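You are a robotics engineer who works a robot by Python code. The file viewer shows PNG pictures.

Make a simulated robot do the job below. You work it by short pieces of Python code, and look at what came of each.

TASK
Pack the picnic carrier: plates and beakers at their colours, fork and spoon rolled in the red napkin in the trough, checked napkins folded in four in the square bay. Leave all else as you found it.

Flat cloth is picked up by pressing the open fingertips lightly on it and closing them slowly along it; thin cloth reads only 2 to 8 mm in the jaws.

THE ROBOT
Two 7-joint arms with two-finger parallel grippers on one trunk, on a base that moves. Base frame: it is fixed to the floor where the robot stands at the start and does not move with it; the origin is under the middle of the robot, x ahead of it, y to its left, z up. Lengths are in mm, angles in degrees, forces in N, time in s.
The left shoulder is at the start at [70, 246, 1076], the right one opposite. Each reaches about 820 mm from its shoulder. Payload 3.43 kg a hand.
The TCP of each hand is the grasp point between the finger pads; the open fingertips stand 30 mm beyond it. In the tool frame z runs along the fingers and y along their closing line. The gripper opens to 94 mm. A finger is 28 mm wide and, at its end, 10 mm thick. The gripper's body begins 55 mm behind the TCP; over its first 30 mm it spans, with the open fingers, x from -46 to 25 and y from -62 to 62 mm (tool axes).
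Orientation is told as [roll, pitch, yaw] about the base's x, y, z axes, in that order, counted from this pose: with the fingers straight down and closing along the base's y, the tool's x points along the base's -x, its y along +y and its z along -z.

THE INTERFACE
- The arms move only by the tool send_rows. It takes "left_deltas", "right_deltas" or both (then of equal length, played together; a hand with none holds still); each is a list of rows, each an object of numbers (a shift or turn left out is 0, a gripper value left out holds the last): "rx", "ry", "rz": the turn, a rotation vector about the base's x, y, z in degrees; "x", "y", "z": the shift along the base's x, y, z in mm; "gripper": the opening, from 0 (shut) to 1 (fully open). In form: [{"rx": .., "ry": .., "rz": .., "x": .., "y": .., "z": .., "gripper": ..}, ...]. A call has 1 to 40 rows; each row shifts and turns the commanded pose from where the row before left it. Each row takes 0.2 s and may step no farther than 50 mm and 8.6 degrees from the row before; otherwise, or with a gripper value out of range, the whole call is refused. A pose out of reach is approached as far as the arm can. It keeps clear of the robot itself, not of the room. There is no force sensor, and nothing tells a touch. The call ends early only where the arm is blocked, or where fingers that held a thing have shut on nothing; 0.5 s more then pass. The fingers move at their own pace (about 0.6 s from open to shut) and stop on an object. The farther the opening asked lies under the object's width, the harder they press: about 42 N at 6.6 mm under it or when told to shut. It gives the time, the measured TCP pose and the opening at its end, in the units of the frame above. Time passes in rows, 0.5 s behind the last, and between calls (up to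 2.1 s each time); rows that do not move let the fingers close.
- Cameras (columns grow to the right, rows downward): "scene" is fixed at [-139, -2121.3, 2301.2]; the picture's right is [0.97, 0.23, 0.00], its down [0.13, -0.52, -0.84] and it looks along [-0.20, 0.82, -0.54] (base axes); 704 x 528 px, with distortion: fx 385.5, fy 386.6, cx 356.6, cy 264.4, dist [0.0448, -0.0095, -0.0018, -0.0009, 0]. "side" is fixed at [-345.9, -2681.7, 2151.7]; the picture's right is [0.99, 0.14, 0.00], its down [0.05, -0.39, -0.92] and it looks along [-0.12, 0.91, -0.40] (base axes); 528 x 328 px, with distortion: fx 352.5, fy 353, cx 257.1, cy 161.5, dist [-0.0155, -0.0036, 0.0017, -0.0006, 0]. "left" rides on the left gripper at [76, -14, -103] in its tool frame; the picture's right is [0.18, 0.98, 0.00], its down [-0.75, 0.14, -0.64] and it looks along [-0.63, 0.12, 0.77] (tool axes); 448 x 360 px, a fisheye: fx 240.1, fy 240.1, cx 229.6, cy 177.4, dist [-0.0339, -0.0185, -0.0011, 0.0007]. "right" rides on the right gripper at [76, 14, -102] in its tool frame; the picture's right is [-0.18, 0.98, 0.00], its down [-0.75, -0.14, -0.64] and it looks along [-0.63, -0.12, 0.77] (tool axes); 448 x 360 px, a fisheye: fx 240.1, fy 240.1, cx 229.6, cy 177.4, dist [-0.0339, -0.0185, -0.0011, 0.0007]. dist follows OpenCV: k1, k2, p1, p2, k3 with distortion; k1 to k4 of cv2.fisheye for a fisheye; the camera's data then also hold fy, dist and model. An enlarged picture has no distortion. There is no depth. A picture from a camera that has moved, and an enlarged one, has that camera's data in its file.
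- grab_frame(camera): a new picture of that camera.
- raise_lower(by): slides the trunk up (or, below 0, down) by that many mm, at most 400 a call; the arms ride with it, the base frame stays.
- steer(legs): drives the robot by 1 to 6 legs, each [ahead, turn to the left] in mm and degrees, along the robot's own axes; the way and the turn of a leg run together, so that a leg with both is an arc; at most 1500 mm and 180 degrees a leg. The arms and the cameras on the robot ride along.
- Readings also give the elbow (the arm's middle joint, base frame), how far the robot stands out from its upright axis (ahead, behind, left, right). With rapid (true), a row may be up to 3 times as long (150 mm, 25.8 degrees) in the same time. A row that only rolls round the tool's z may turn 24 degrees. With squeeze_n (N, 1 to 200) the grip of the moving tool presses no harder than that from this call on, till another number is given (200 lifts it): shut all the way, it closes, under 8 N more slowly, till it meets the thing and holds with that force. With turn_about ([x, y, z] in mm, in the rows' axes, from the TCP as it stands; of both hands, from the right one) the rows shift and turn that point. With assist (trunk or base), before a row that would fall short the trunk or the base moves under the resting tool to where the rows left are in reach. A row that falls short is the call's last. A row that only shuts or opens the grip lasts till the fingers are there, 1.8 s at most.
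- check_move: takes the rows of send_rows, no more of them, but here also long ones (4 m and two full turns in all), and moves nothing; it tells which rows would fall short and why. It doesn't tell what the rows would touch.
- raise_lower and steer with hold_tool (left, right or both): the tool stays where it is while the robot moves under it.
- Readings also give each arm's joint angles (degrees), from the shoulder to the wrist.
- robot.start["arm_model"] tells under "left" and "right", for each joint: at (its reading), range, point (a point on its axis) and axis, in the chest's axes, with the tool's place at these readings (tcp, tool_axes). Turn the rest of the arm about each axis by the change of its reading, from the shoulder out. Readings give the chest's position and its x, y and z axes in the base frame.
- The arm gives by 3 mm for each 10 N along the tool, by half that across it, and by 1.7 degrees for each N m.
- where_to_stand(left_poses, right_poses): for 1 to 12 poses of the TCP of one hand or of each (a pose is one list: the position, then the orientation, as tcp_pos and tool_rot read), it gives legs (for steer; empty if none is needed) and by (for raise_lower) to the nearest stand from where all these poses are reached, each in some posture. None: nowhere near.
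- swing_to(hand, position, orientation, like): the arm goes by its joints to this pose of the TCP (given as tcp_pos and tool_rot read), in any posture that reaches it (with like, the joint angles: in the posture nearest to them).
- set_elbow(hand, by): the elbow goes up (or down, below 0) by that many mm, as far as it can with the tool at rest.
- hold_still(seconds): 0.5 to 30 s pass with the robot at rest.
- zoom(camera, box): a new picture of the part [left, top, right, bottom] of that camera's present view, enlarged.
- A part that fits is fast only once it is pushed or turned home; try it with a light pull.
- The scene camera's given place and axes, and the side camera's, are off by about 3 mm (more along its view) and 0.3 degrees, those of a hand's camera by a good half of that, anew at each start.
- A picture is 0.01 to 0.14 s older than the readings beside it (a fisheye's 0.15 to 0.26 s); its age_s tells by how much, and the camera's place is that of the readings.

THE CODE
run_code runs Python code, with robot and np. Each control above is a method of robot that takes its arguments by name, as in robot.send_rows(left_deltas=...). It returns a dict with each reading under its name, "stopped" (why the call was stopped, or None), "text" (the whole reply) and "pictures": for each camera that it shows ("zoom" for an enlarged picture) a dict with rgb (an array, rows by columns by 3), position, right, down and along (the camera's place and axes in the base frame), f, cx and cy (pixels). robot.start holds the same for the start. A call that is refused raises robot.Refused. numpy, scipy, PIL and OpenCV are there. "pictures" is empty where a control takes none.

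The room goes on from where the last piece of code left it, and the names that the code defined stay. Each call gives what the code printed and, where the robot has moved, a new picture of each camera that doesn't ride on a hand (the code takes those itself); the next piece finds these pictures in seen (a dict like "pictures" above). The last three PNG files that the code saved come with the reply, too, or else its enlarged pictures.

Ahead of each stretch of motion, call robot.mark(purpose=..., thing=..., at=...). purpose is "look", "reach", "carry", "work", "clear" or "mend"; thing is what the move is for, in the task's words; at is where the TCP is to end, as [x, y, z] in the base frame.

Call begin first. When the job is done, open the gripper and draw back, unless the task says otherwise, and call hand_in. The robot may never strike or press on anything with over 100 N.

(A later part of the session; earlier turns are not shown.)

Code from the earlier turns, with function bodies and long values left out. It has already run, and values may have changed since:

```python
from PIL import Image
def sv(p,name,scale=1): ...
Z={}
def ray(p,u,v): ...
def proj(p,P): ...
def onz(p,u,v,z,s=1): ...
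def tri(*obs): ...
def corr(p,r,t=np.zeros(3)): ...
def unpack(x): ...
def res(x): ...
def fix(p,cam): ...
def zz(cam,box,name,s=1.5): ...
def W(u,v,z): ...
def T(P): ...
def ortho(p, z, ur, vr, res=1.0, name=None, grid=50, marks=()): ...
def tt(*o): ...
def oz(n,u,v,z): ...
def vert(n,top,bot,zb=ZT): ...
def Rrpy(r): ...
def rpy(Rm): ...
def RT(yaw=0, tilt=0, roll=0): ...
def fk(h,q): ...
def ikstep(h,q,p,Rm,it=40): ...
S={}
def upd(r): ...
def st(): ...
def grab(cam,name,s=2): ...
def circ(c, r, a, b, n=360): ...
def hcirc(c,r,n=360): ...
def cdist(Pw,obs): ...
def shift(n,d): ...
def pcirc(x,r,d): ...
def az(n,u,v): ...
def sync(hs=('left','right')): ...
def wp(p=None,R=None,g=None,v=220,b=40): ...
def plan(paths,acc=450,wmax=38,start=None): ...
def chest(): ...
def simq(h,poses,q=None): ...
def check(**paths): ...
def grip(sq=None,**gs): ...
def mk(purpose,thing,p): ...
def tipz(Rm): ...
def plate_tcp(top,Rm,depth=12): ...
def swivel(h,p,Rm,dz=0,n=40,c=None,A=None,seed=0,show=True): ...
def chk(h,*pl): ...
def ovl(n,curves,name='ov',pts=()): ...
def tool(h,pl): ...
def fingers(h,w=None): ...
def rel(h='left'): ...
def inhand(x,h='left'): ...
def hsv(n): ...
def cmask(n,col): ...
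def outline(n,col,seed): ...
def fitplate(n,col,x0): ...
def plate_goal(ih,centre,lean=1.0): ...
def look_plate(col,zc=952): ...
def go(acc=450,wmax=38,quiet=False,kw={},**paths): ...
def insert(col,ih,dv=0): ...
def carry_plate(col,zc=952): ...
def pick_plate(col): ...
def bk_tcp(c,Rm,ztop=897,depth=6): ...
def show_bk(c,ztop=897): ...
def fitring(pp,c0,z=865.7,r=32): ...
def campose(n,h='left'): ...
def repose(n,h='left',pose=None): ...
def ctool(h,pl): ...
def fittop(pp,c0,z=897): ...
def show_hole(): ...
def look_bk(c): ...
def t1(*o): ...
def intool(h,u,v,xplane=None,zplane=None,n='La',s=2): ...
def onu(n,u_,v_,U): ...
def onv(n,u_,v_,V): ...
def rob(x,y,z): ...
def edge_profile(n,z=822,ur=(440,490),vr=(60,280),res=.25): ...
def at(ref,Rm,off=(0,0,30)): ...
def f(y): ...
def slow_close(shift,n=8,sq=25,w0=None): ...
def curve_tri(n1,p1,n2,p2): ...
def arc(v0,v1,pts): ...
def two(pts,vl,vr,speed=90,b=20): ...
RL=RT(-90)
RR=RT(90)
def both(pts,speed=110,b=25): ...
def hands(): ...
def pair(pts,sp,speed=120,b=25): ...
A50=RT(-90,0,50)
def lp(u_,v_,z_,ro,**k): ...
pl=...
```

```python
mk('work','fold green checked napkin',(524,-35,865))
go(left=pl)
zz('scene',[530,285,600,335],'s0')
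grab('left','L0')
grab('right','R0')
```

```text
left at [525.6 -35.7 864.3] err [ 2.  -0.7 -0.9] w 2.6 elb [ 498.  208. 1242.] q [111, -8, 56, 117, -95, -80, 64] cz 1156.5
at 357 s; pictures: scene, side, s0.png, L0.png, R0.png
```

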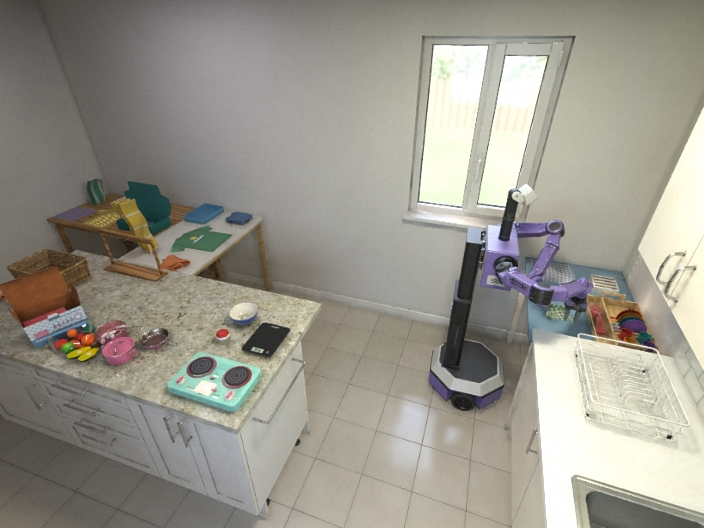

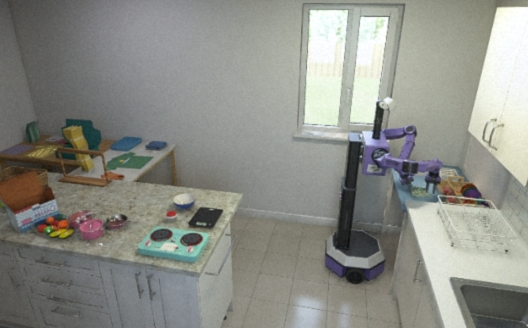

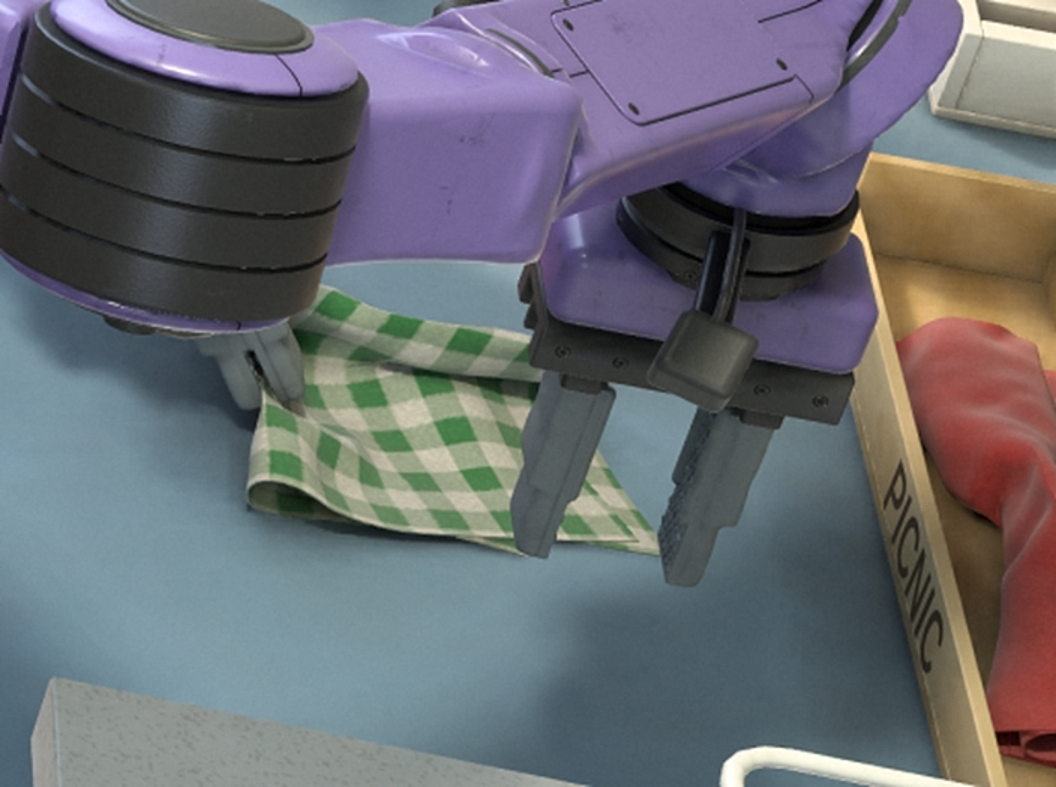

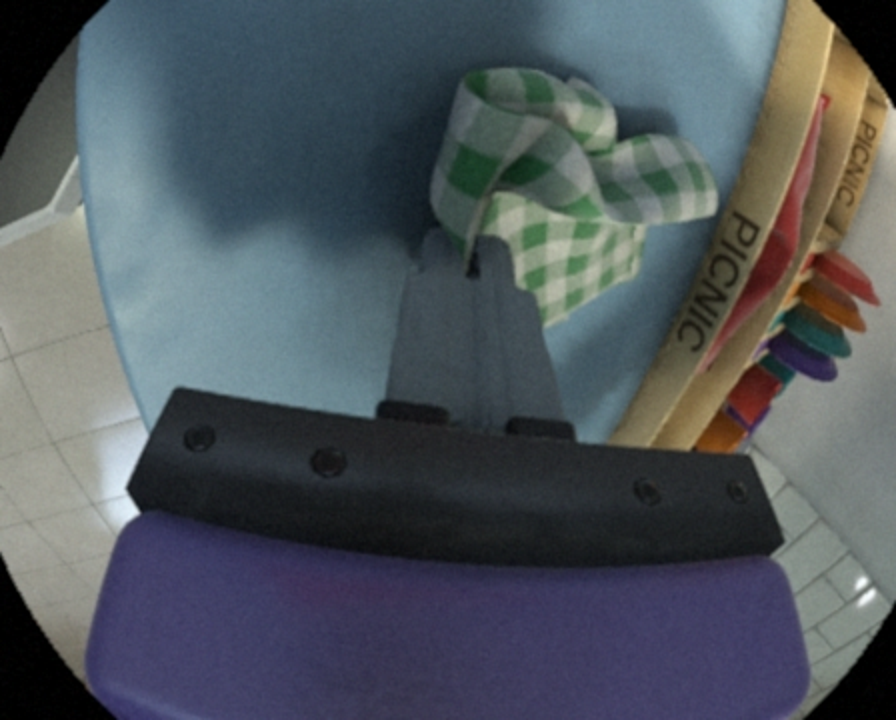

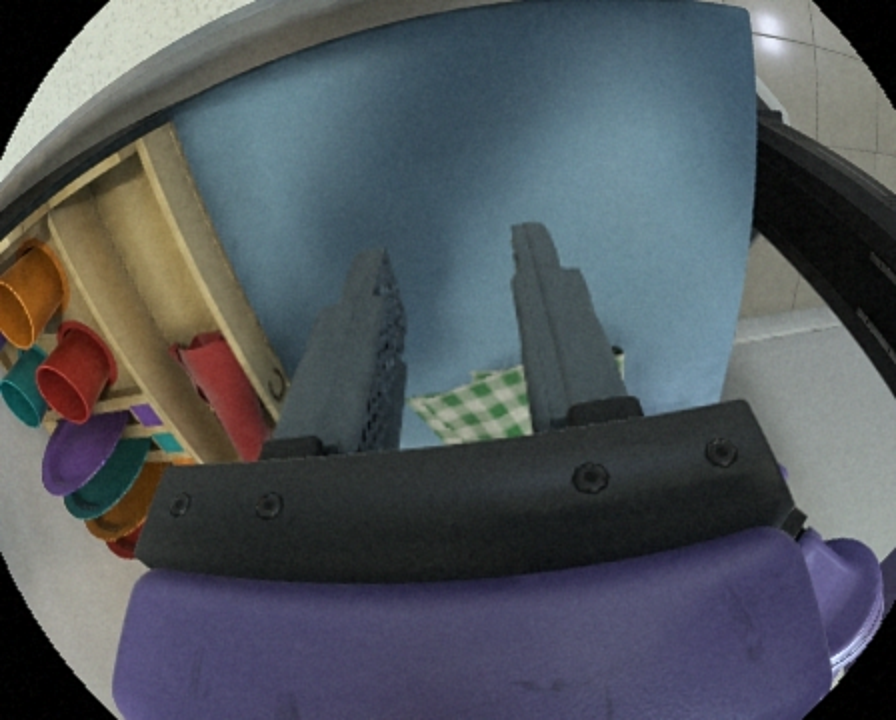

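```python
zz('left',[200,20,370,170],'lb',2)
zz('scene',[542,298,580,326],'s0')
zz('side',[400,175,440,202],'sd')
```

```text
at 357 s; pictures: lb.png, s0.png, sd.png
```

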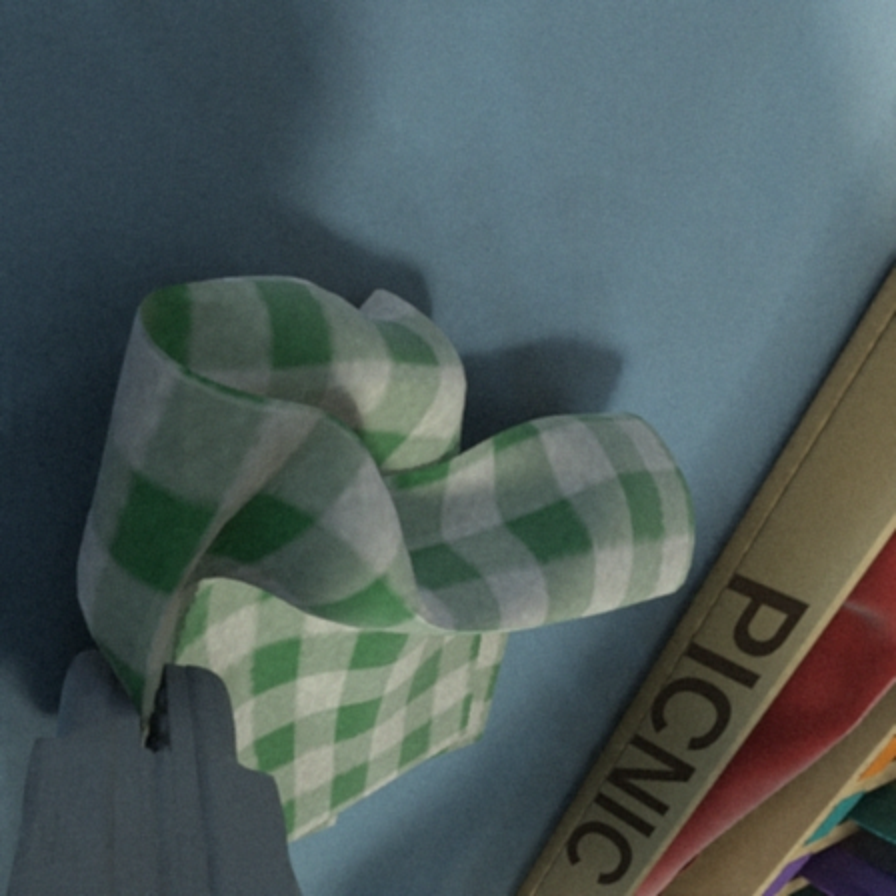

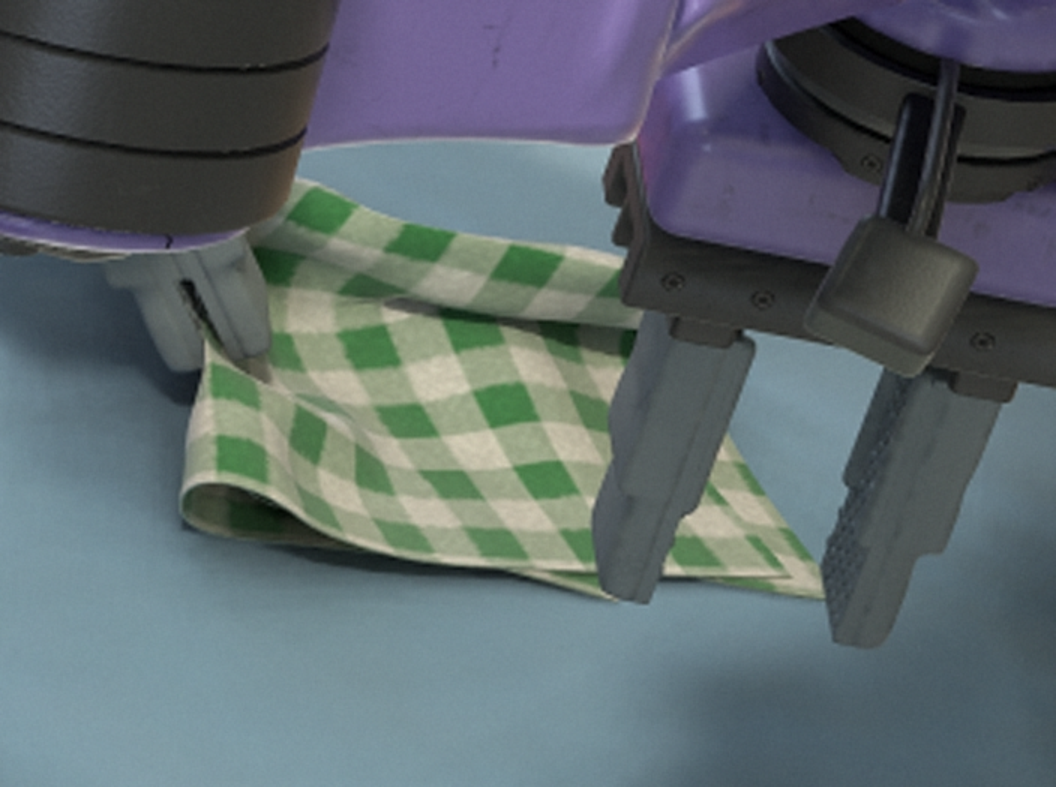

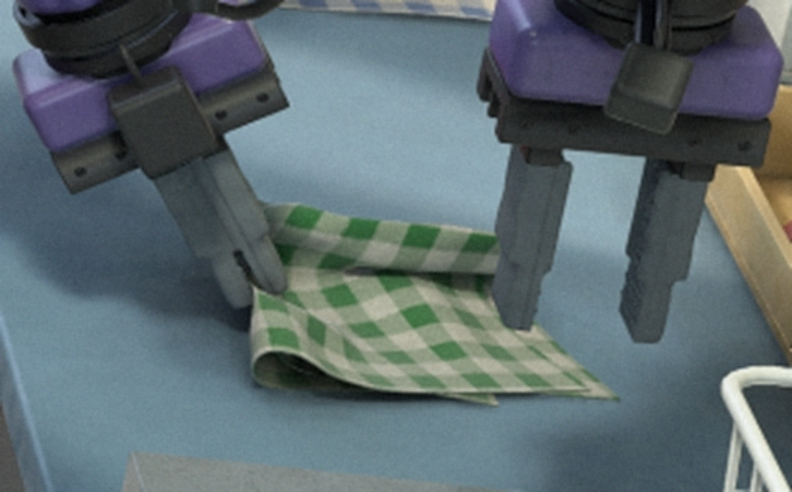

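```python
mk('mend','green checked napkin',(545,45,950))
pl=[lp(539,-35,841,33,g=18,v=2,b=0),lp(518,-35,850,28,g=22,v=60,b=8),lp(520,-20,895,12,g=30,v=100,b=20),wp((545,50,955),RL,50,v=120)]
pr=[wp((615,-230,965.5),RR,36,v=2,b=0),wp((612,-228,965),RR,36,v=60,b=8),wp((590,-200,962),RR,40,v=100,b=20),wp((550,-130,955),RR,50,v=120)]
check(left=pl,right=pr)
go(left=pl,right=pr)
zz('scene',[535,292,590,332],'s0')
grab('left','L0'); grab('right','R0')
for n,h in (('L0','left'),('R0','right')): repose(n,h,(np.array(S[h+'_tcp_pos']),Rrpy(S[h+'_tool_rot'])))
ortho(Z['L0'],828,(490,710),(-130,60),0.3,'oa',grid=20)
ortho(Z['R0'],828,(490,710),(-130,60),0.3,'ob',grid=20)
sv(Z['s0'],'s0.png',1.5); hands()
Image.fromarray(np.hstack([np.array(Image.open(n+'.png')) for n in ('oa','ob')])).save('o1.png')
```

```text
left rows 14 qmin [111.  -8.  56. 116. -96. -82.  16.] qmax [114.  23.  67. 120. -52. -75.  65.] err 0.2 elbow v 208.0 360.0 z 1244.0
right rows 14 qmin [122.  50.  52. 120. -56. -92.  -9.] qmax [124.  64.  55. 131. -53. -84.  10.] err 0.2 elbow v -477.0 -431.0 z 1224.0
every row is in reach
left at [546.8  49.3 953.9] err [ 1.8 -0.7 -1.1] w 50.6 elb [ 478.  361. 1250.] q [112, 23, 68, 116, -52, -83, 16] cz 1156.7
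right at [ 550.6 -130.7  953.9] err [ 0.6 -0.7 -1.1] w 50.6 elb [ 444. -431. 1251.] q [122, 50, 55, 130, -56, -84, 10] cz 1156.7
at 361 s; pictures: scene, side, s0.png, both.png, o1.png
```

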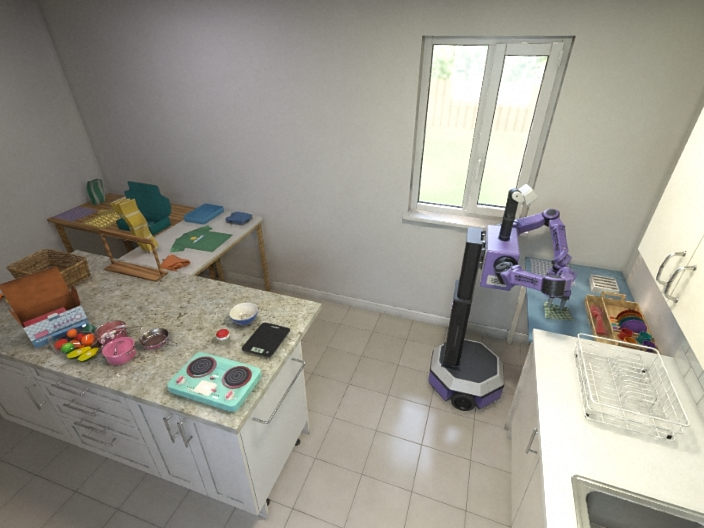

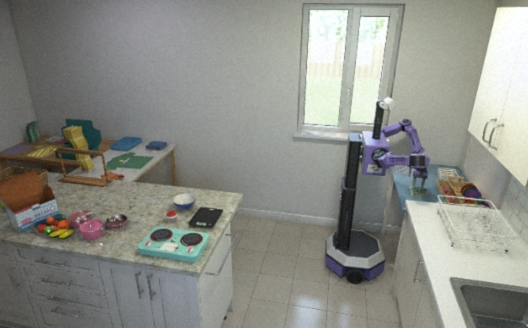

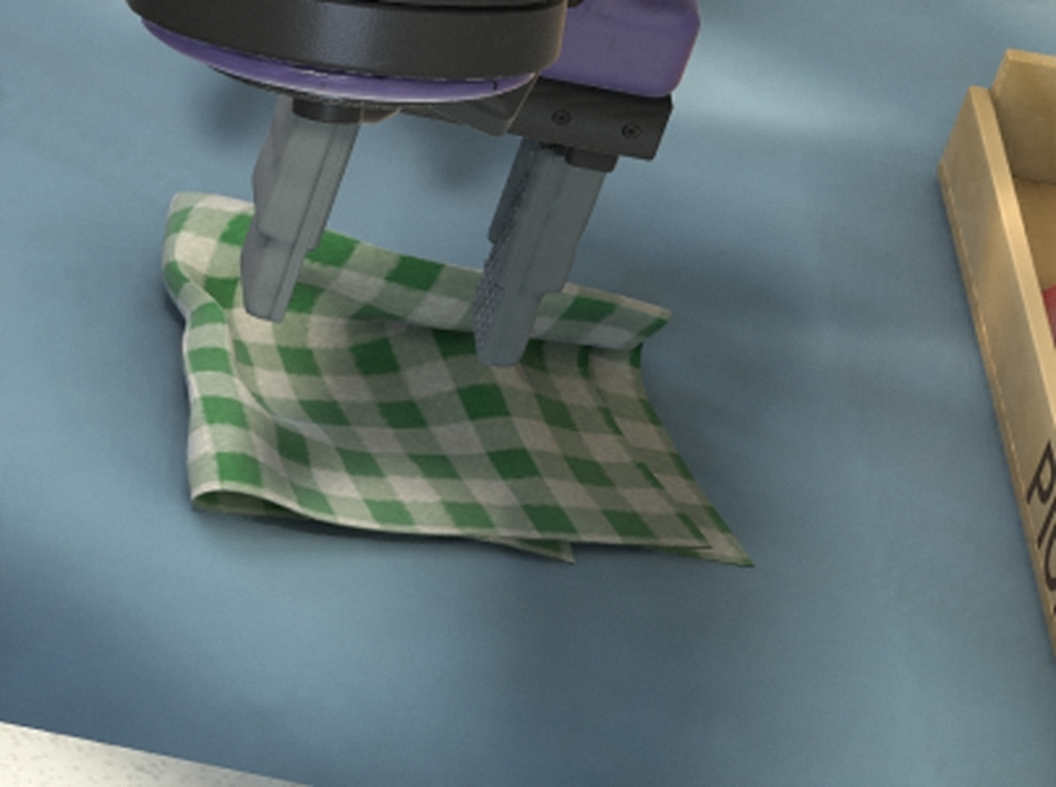

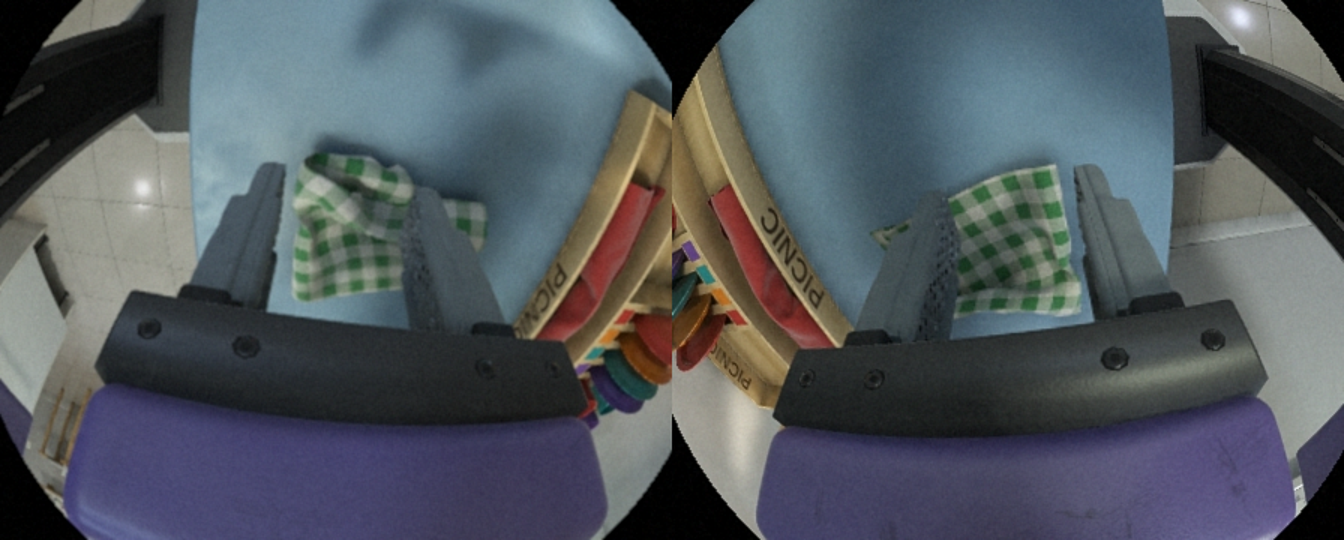

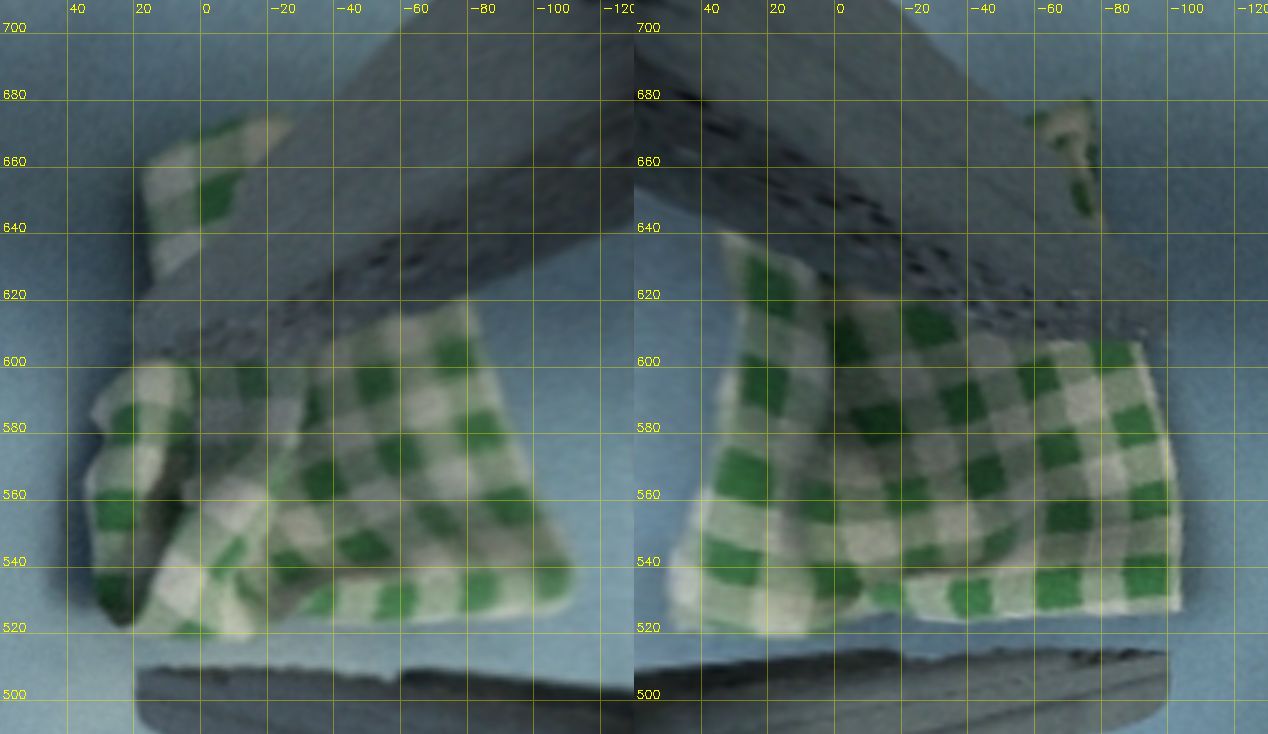

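```python
for px in [(708,547),(752,566),(573,560),(195,508),(670,314)]:
    print(px,oz('s0',*px,823))
zz('left',[185,85,335,215],'lb',2)
zz('scene',[540,300,582,330],'s0')
zz('side',[400,177,436,201],'sd')
```

```text
(708, 547) [668.4 -65.3 823. ]
(752, 566) [679.7 -70.5 823. ]
(573, 560) [630.1 -85.1 823. ]
(195, 508) [525.8 -96.6 823. ]
(670, 314) [669.   51.8 823. ]
at 361 s; pictures: lb.png, s0.png, sd.png
```

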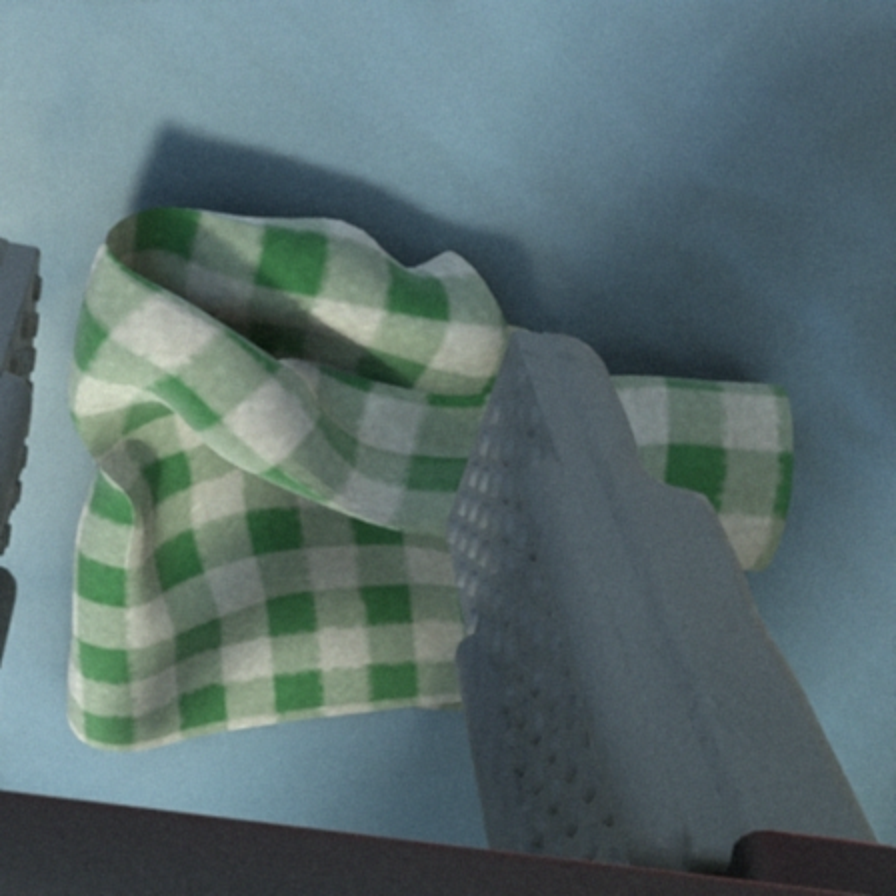

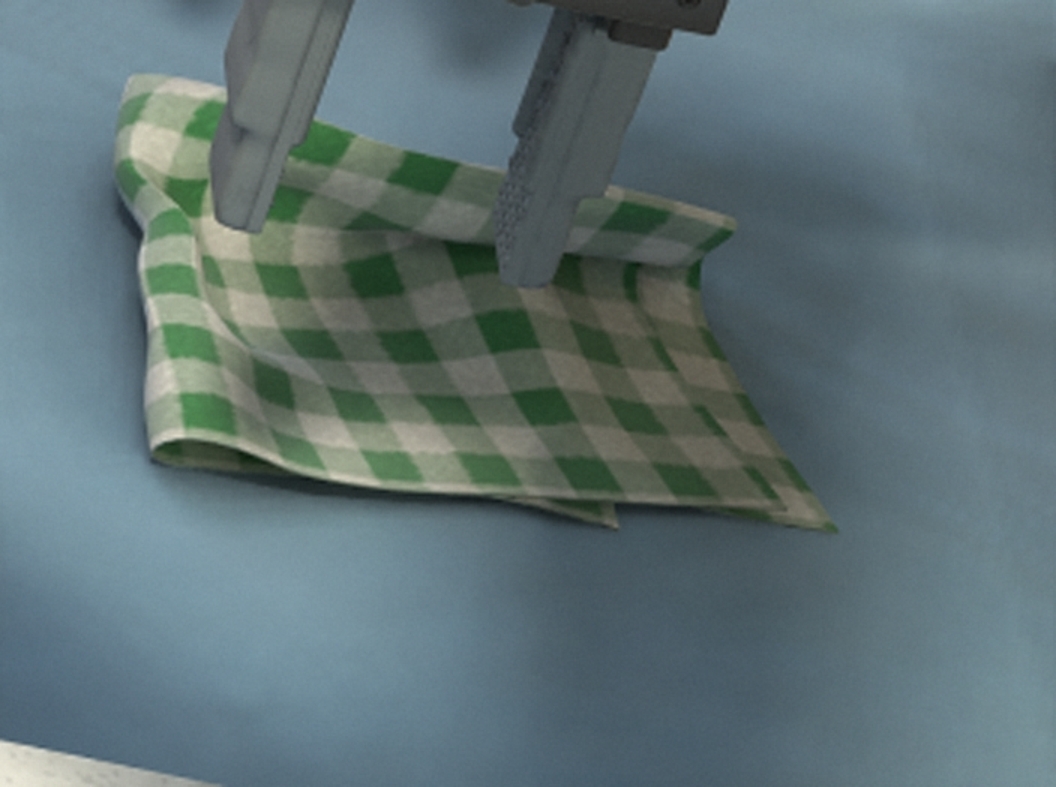

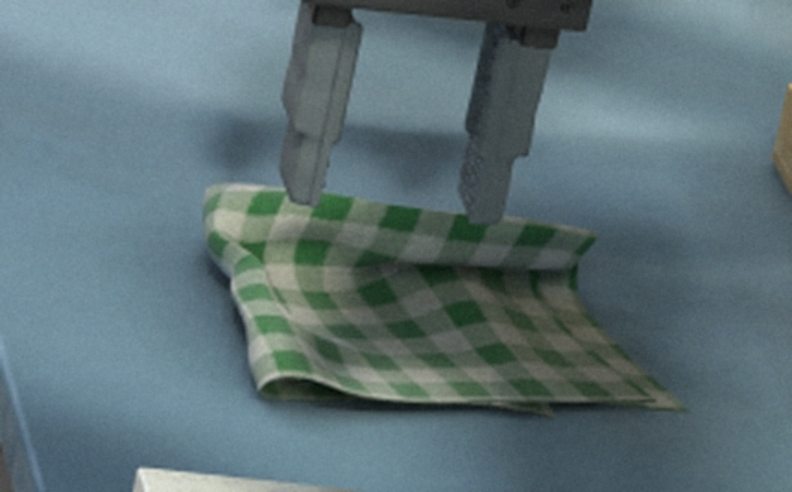

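```python
Ra,Rb,Rc=RT(100),RT(90),RT(87)
mk('mend','green checked napkin',(624,-106,848.4))
pr=[wp((640,-75,930),RT(97),8,v=130,b=20),wp((658,-63,875),Ra,3,v=100,b=6),wp((658,-63,848.4),Ra,3,v=35)]
check(right=pr)
go(right=pr)
zz('right',[150,60,300,200],'rb',2)
zz('scene',[540,300,585,332],'s0')
```

```text
right rows 13 qmin [100.  28.  56.  98. -63. -83. -10.] qmax [121.  49.  61. 129. -55. -74.   9.] err 0.2 elbow v -425.0 -333.0 z 1187.0
every row is in reach
right at [658.2 -63.4 852. ] err [ 0.2 -0.4  3.6] w 2.9 elb [ 523. -334. 1186.] q [100, 28, 60, 98, -63, -75, -10] cz 1154.6
at 364 s; pictures: scene, side, rb.png, s0.png
```

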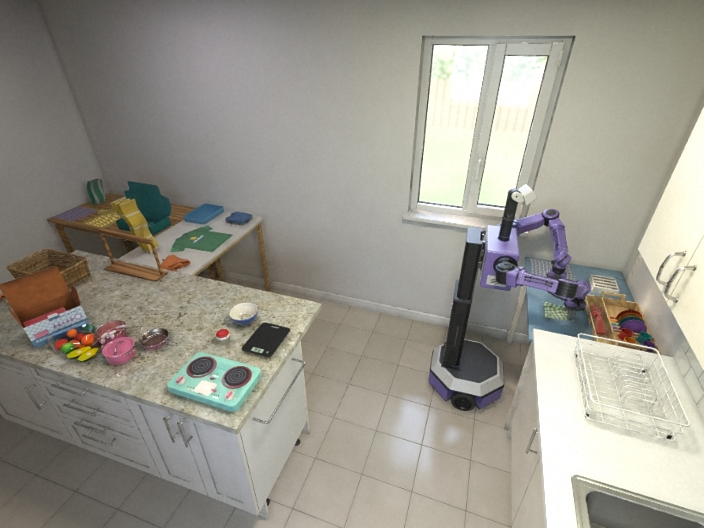

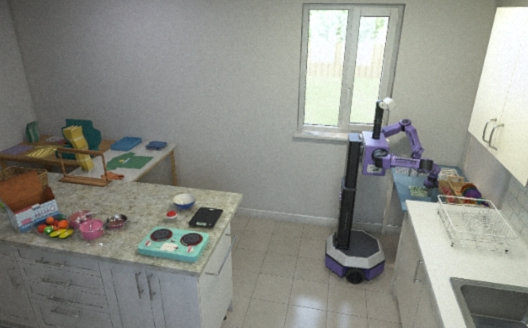

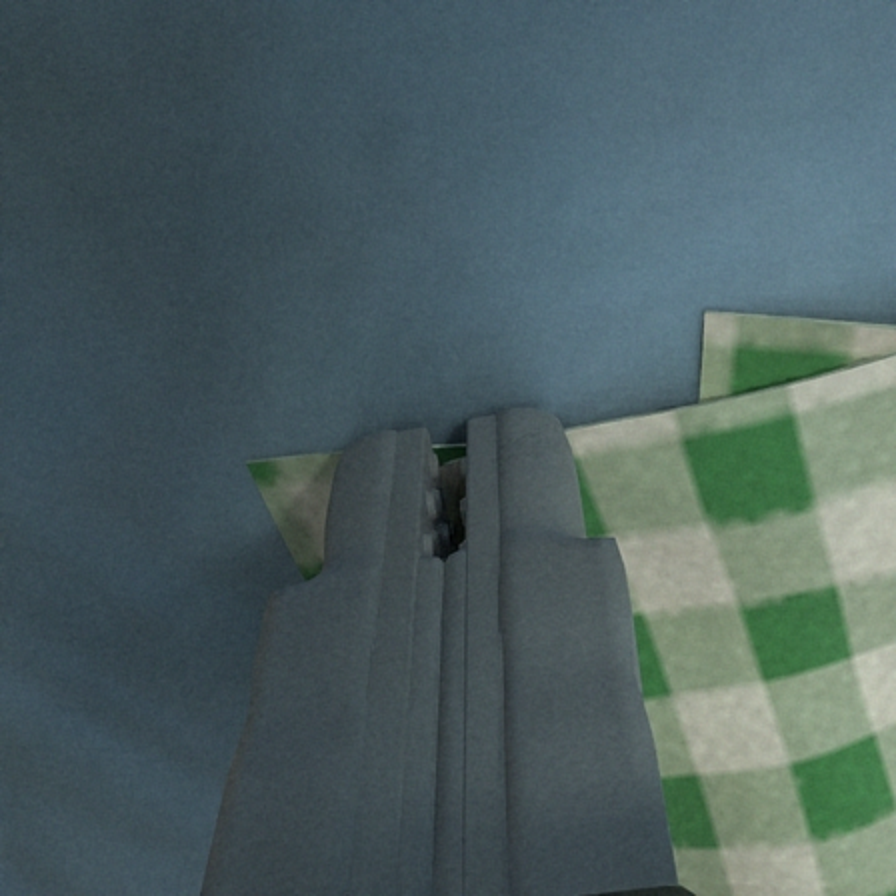

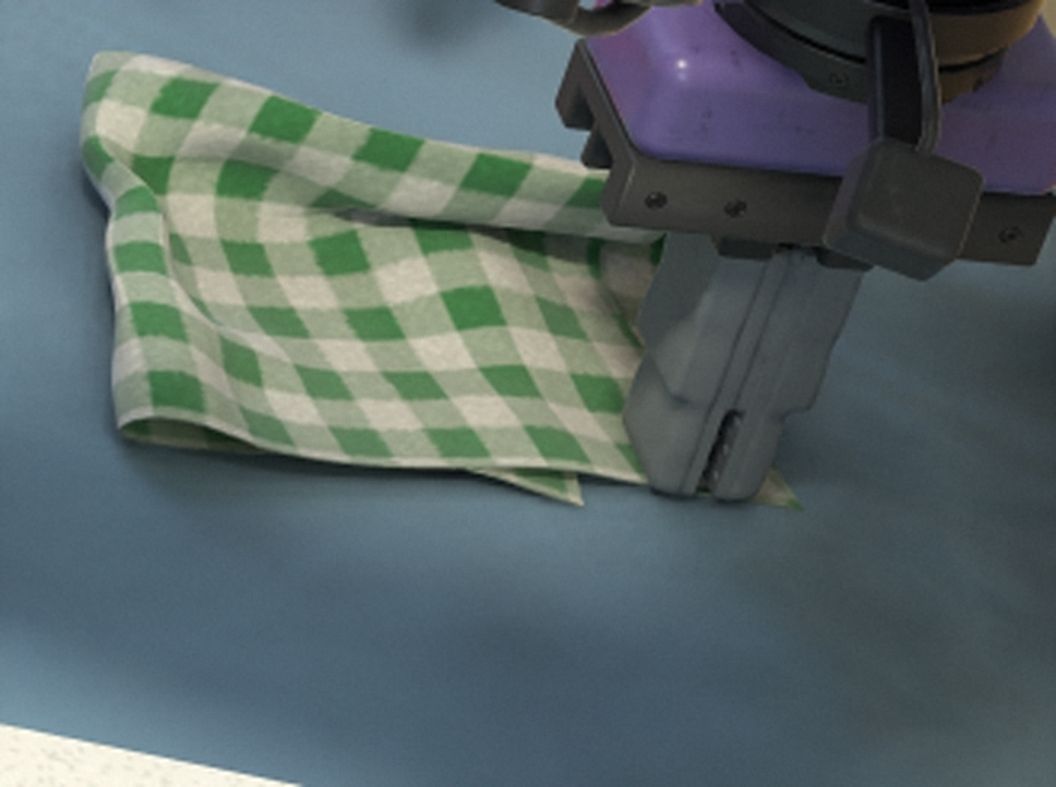

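```python
pr=[wp((656,-85,848.4),RT(95),v=25,b=5),wp((650,-107,848.4),Rb,v=25)]
go(right=pr)
zz('right',[150,40,330,220],'rb',2)
zz('scene',[540,300,585,332],'s0')
grab('left','L0')
```

```text
right at [ 650.7 -105.5  852.1] err [0.7 1.5 3.7] w 2.9 elb [ 507. -370. 1193.] q [102, 36, 57, 103, -65, -73, -3] cz 1157.3
at 367 s; pictures: scene, side, rb.png, s0.png, L0.png
```

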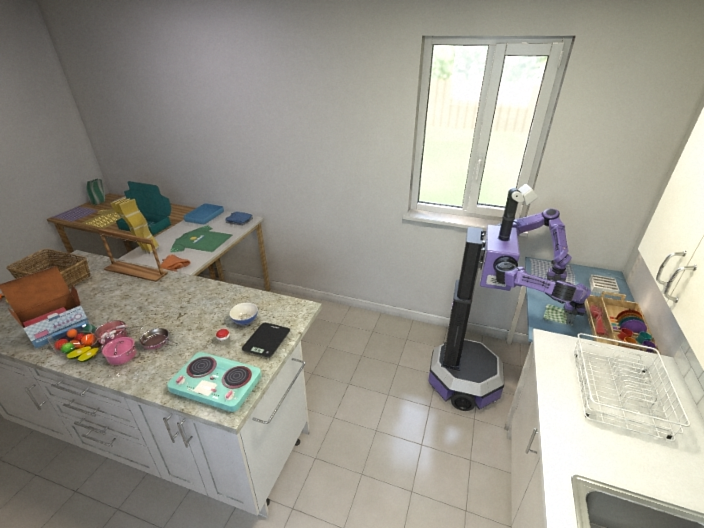

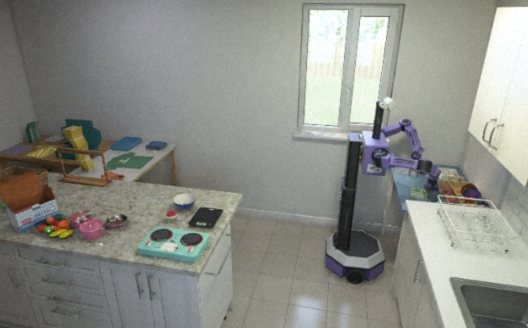

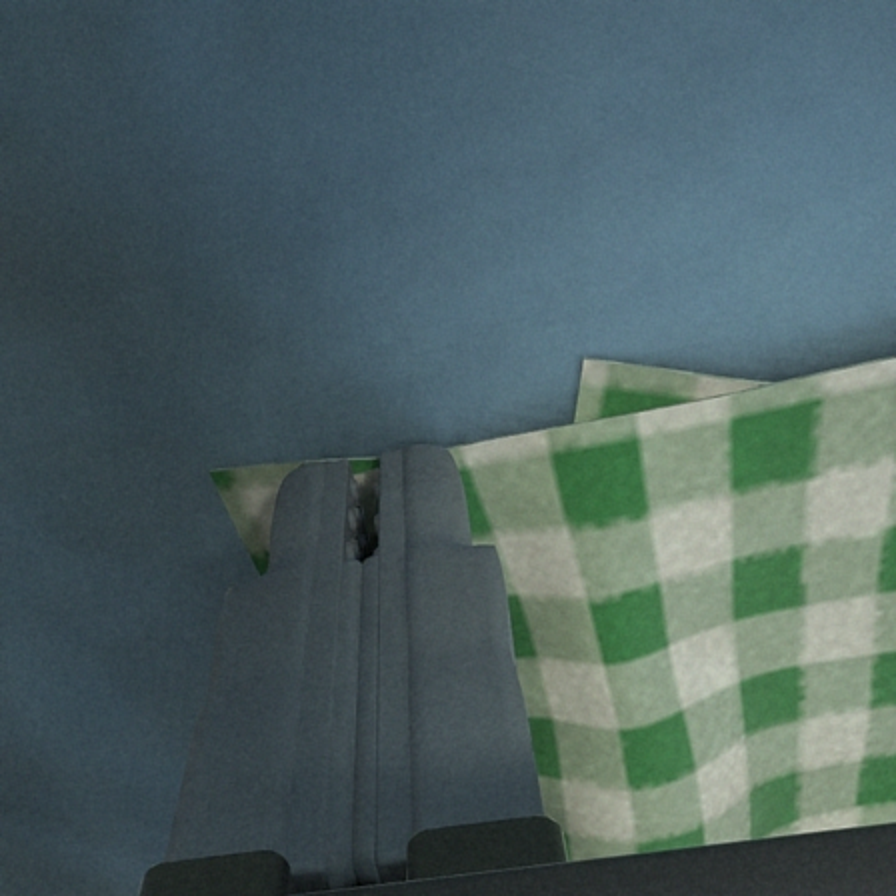

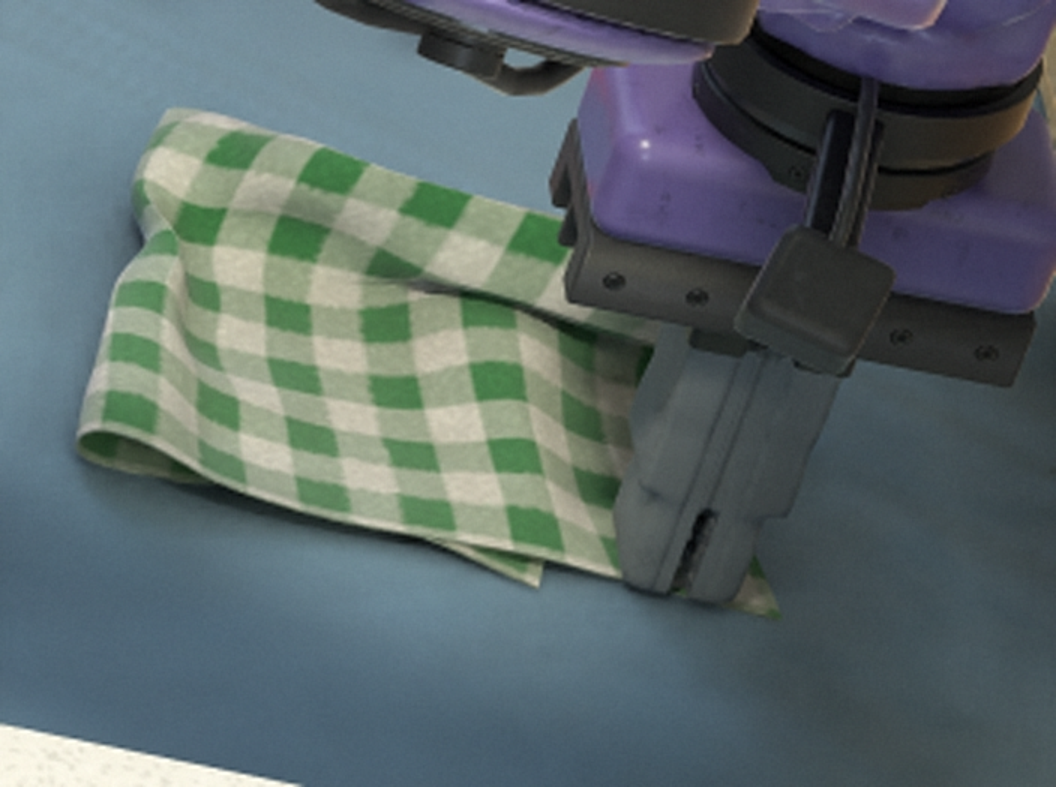

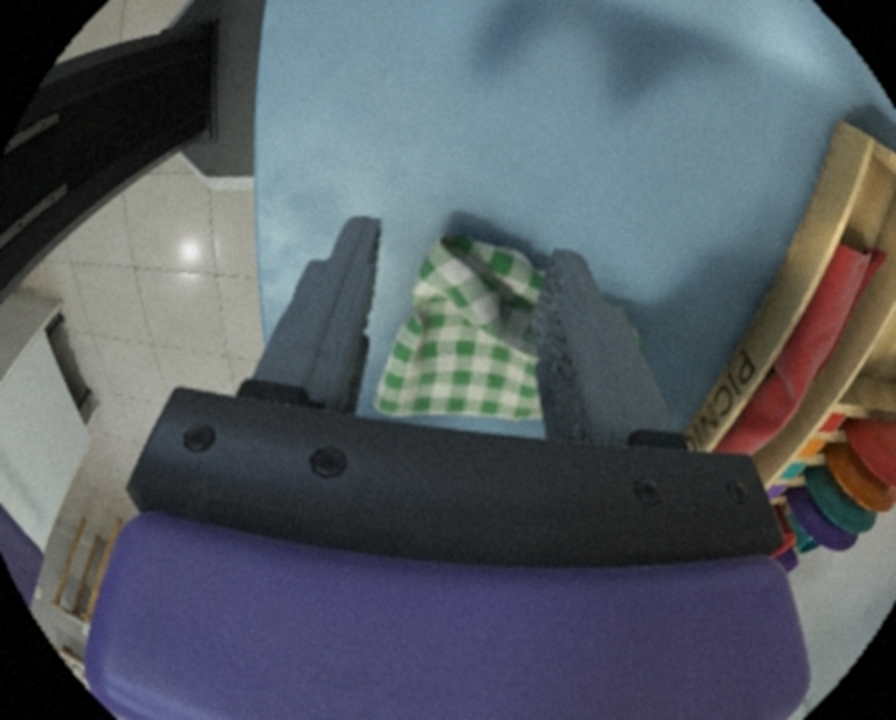

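```python
repose('L0','left',(np.array(S['left_tcp_pos']),Rrpy(S['left_tool_rot'])))
grab('right','R0'); repose('R0','right',(np.array(S['right_tcp_pos']),Rrpy(S['right_tool_rot'])))
zz('side',[400,177,440,203],'sd')
zz('left',[180,100,330,220],'lb',2)
ortho(Z['L0'],824,(490,710),(-150,40),0.3,'oa',grid=20)
ortho(Z['R0'],824,(490,710),(-150,40),0.3,'ob',grid=20)
sv(Z['sd'],'sd.png',1.5); sv(Z['lb'],'lb.png',2)
Image.fromarray(np.hstack([np.array(Image.open(n+'.png')) for n in ('oa','ob')])).save('o1.png')
```

```text
at 367 s; pictures: sd.png, lb.png, o1.png
```

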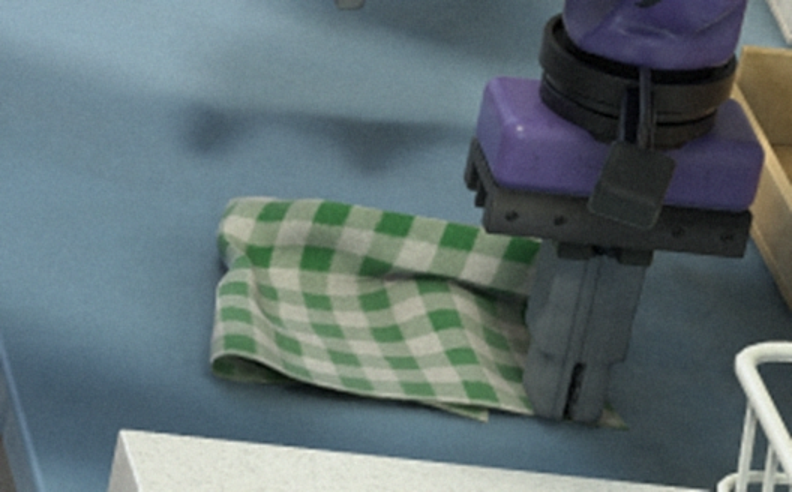

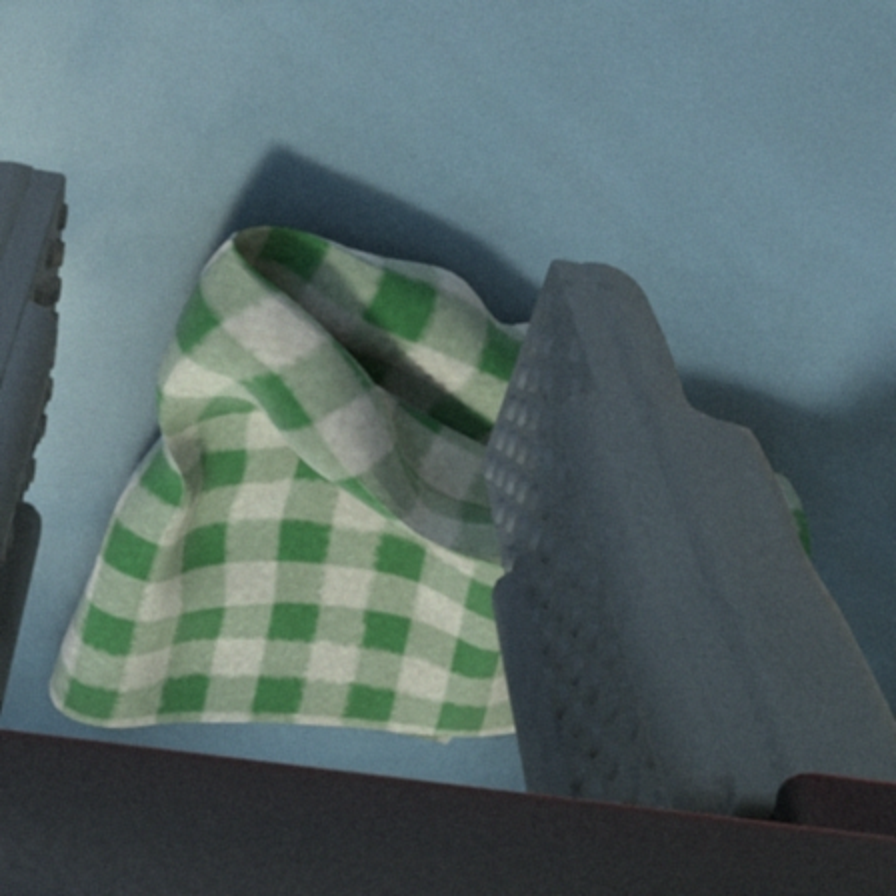

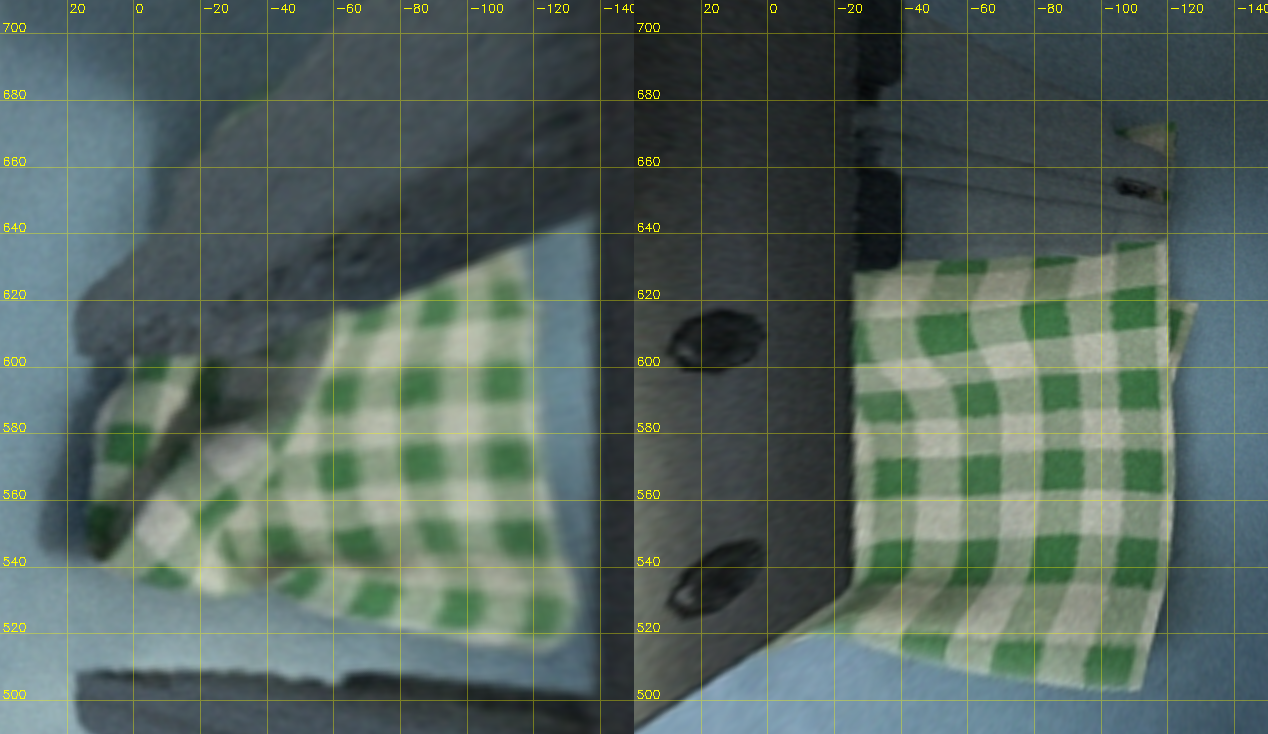

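```python
Lt=RT(-90,23)
def lt(u_,v_,z_,**k): return wp(at((u_-1.7,v_,z_+1.0),Lt),Lt,**k)
mk('mend','green checked napkin',(648,15,856))
pl=[wp((610,45,940),RT(-90,15),3,v=120,b=20),lt(648,-8,872,g=3,v=90,b=10),lt(648,-28,838,v=45,b=4),lt(648,-36,826,v=25,b=0)]
check(left=pl)
go(left=pl)
zz('left',[150,40,330,220],'lb',2)
zz('scene',[540,300,585,332],'s0')
```

```text
left rows 15 qmin [ 86.  18.  68.  89. -66. -82. -10.] qmax [111.  29.  75. 115. -54. -60.  15.] err 0.1 elbow v 336.0 389.0 z 1131.0
every row is in reach
left at [647.5 -24.5 853.8] err [ 1.2 -0.3 -0.8] w 3.8 elb [ 503.  334. 1132.] q [86, 18, 73, 88, -66, -60, -11] cz 1157.5
at 371 s; pictures: scene, side, lb.png, s0.png
```

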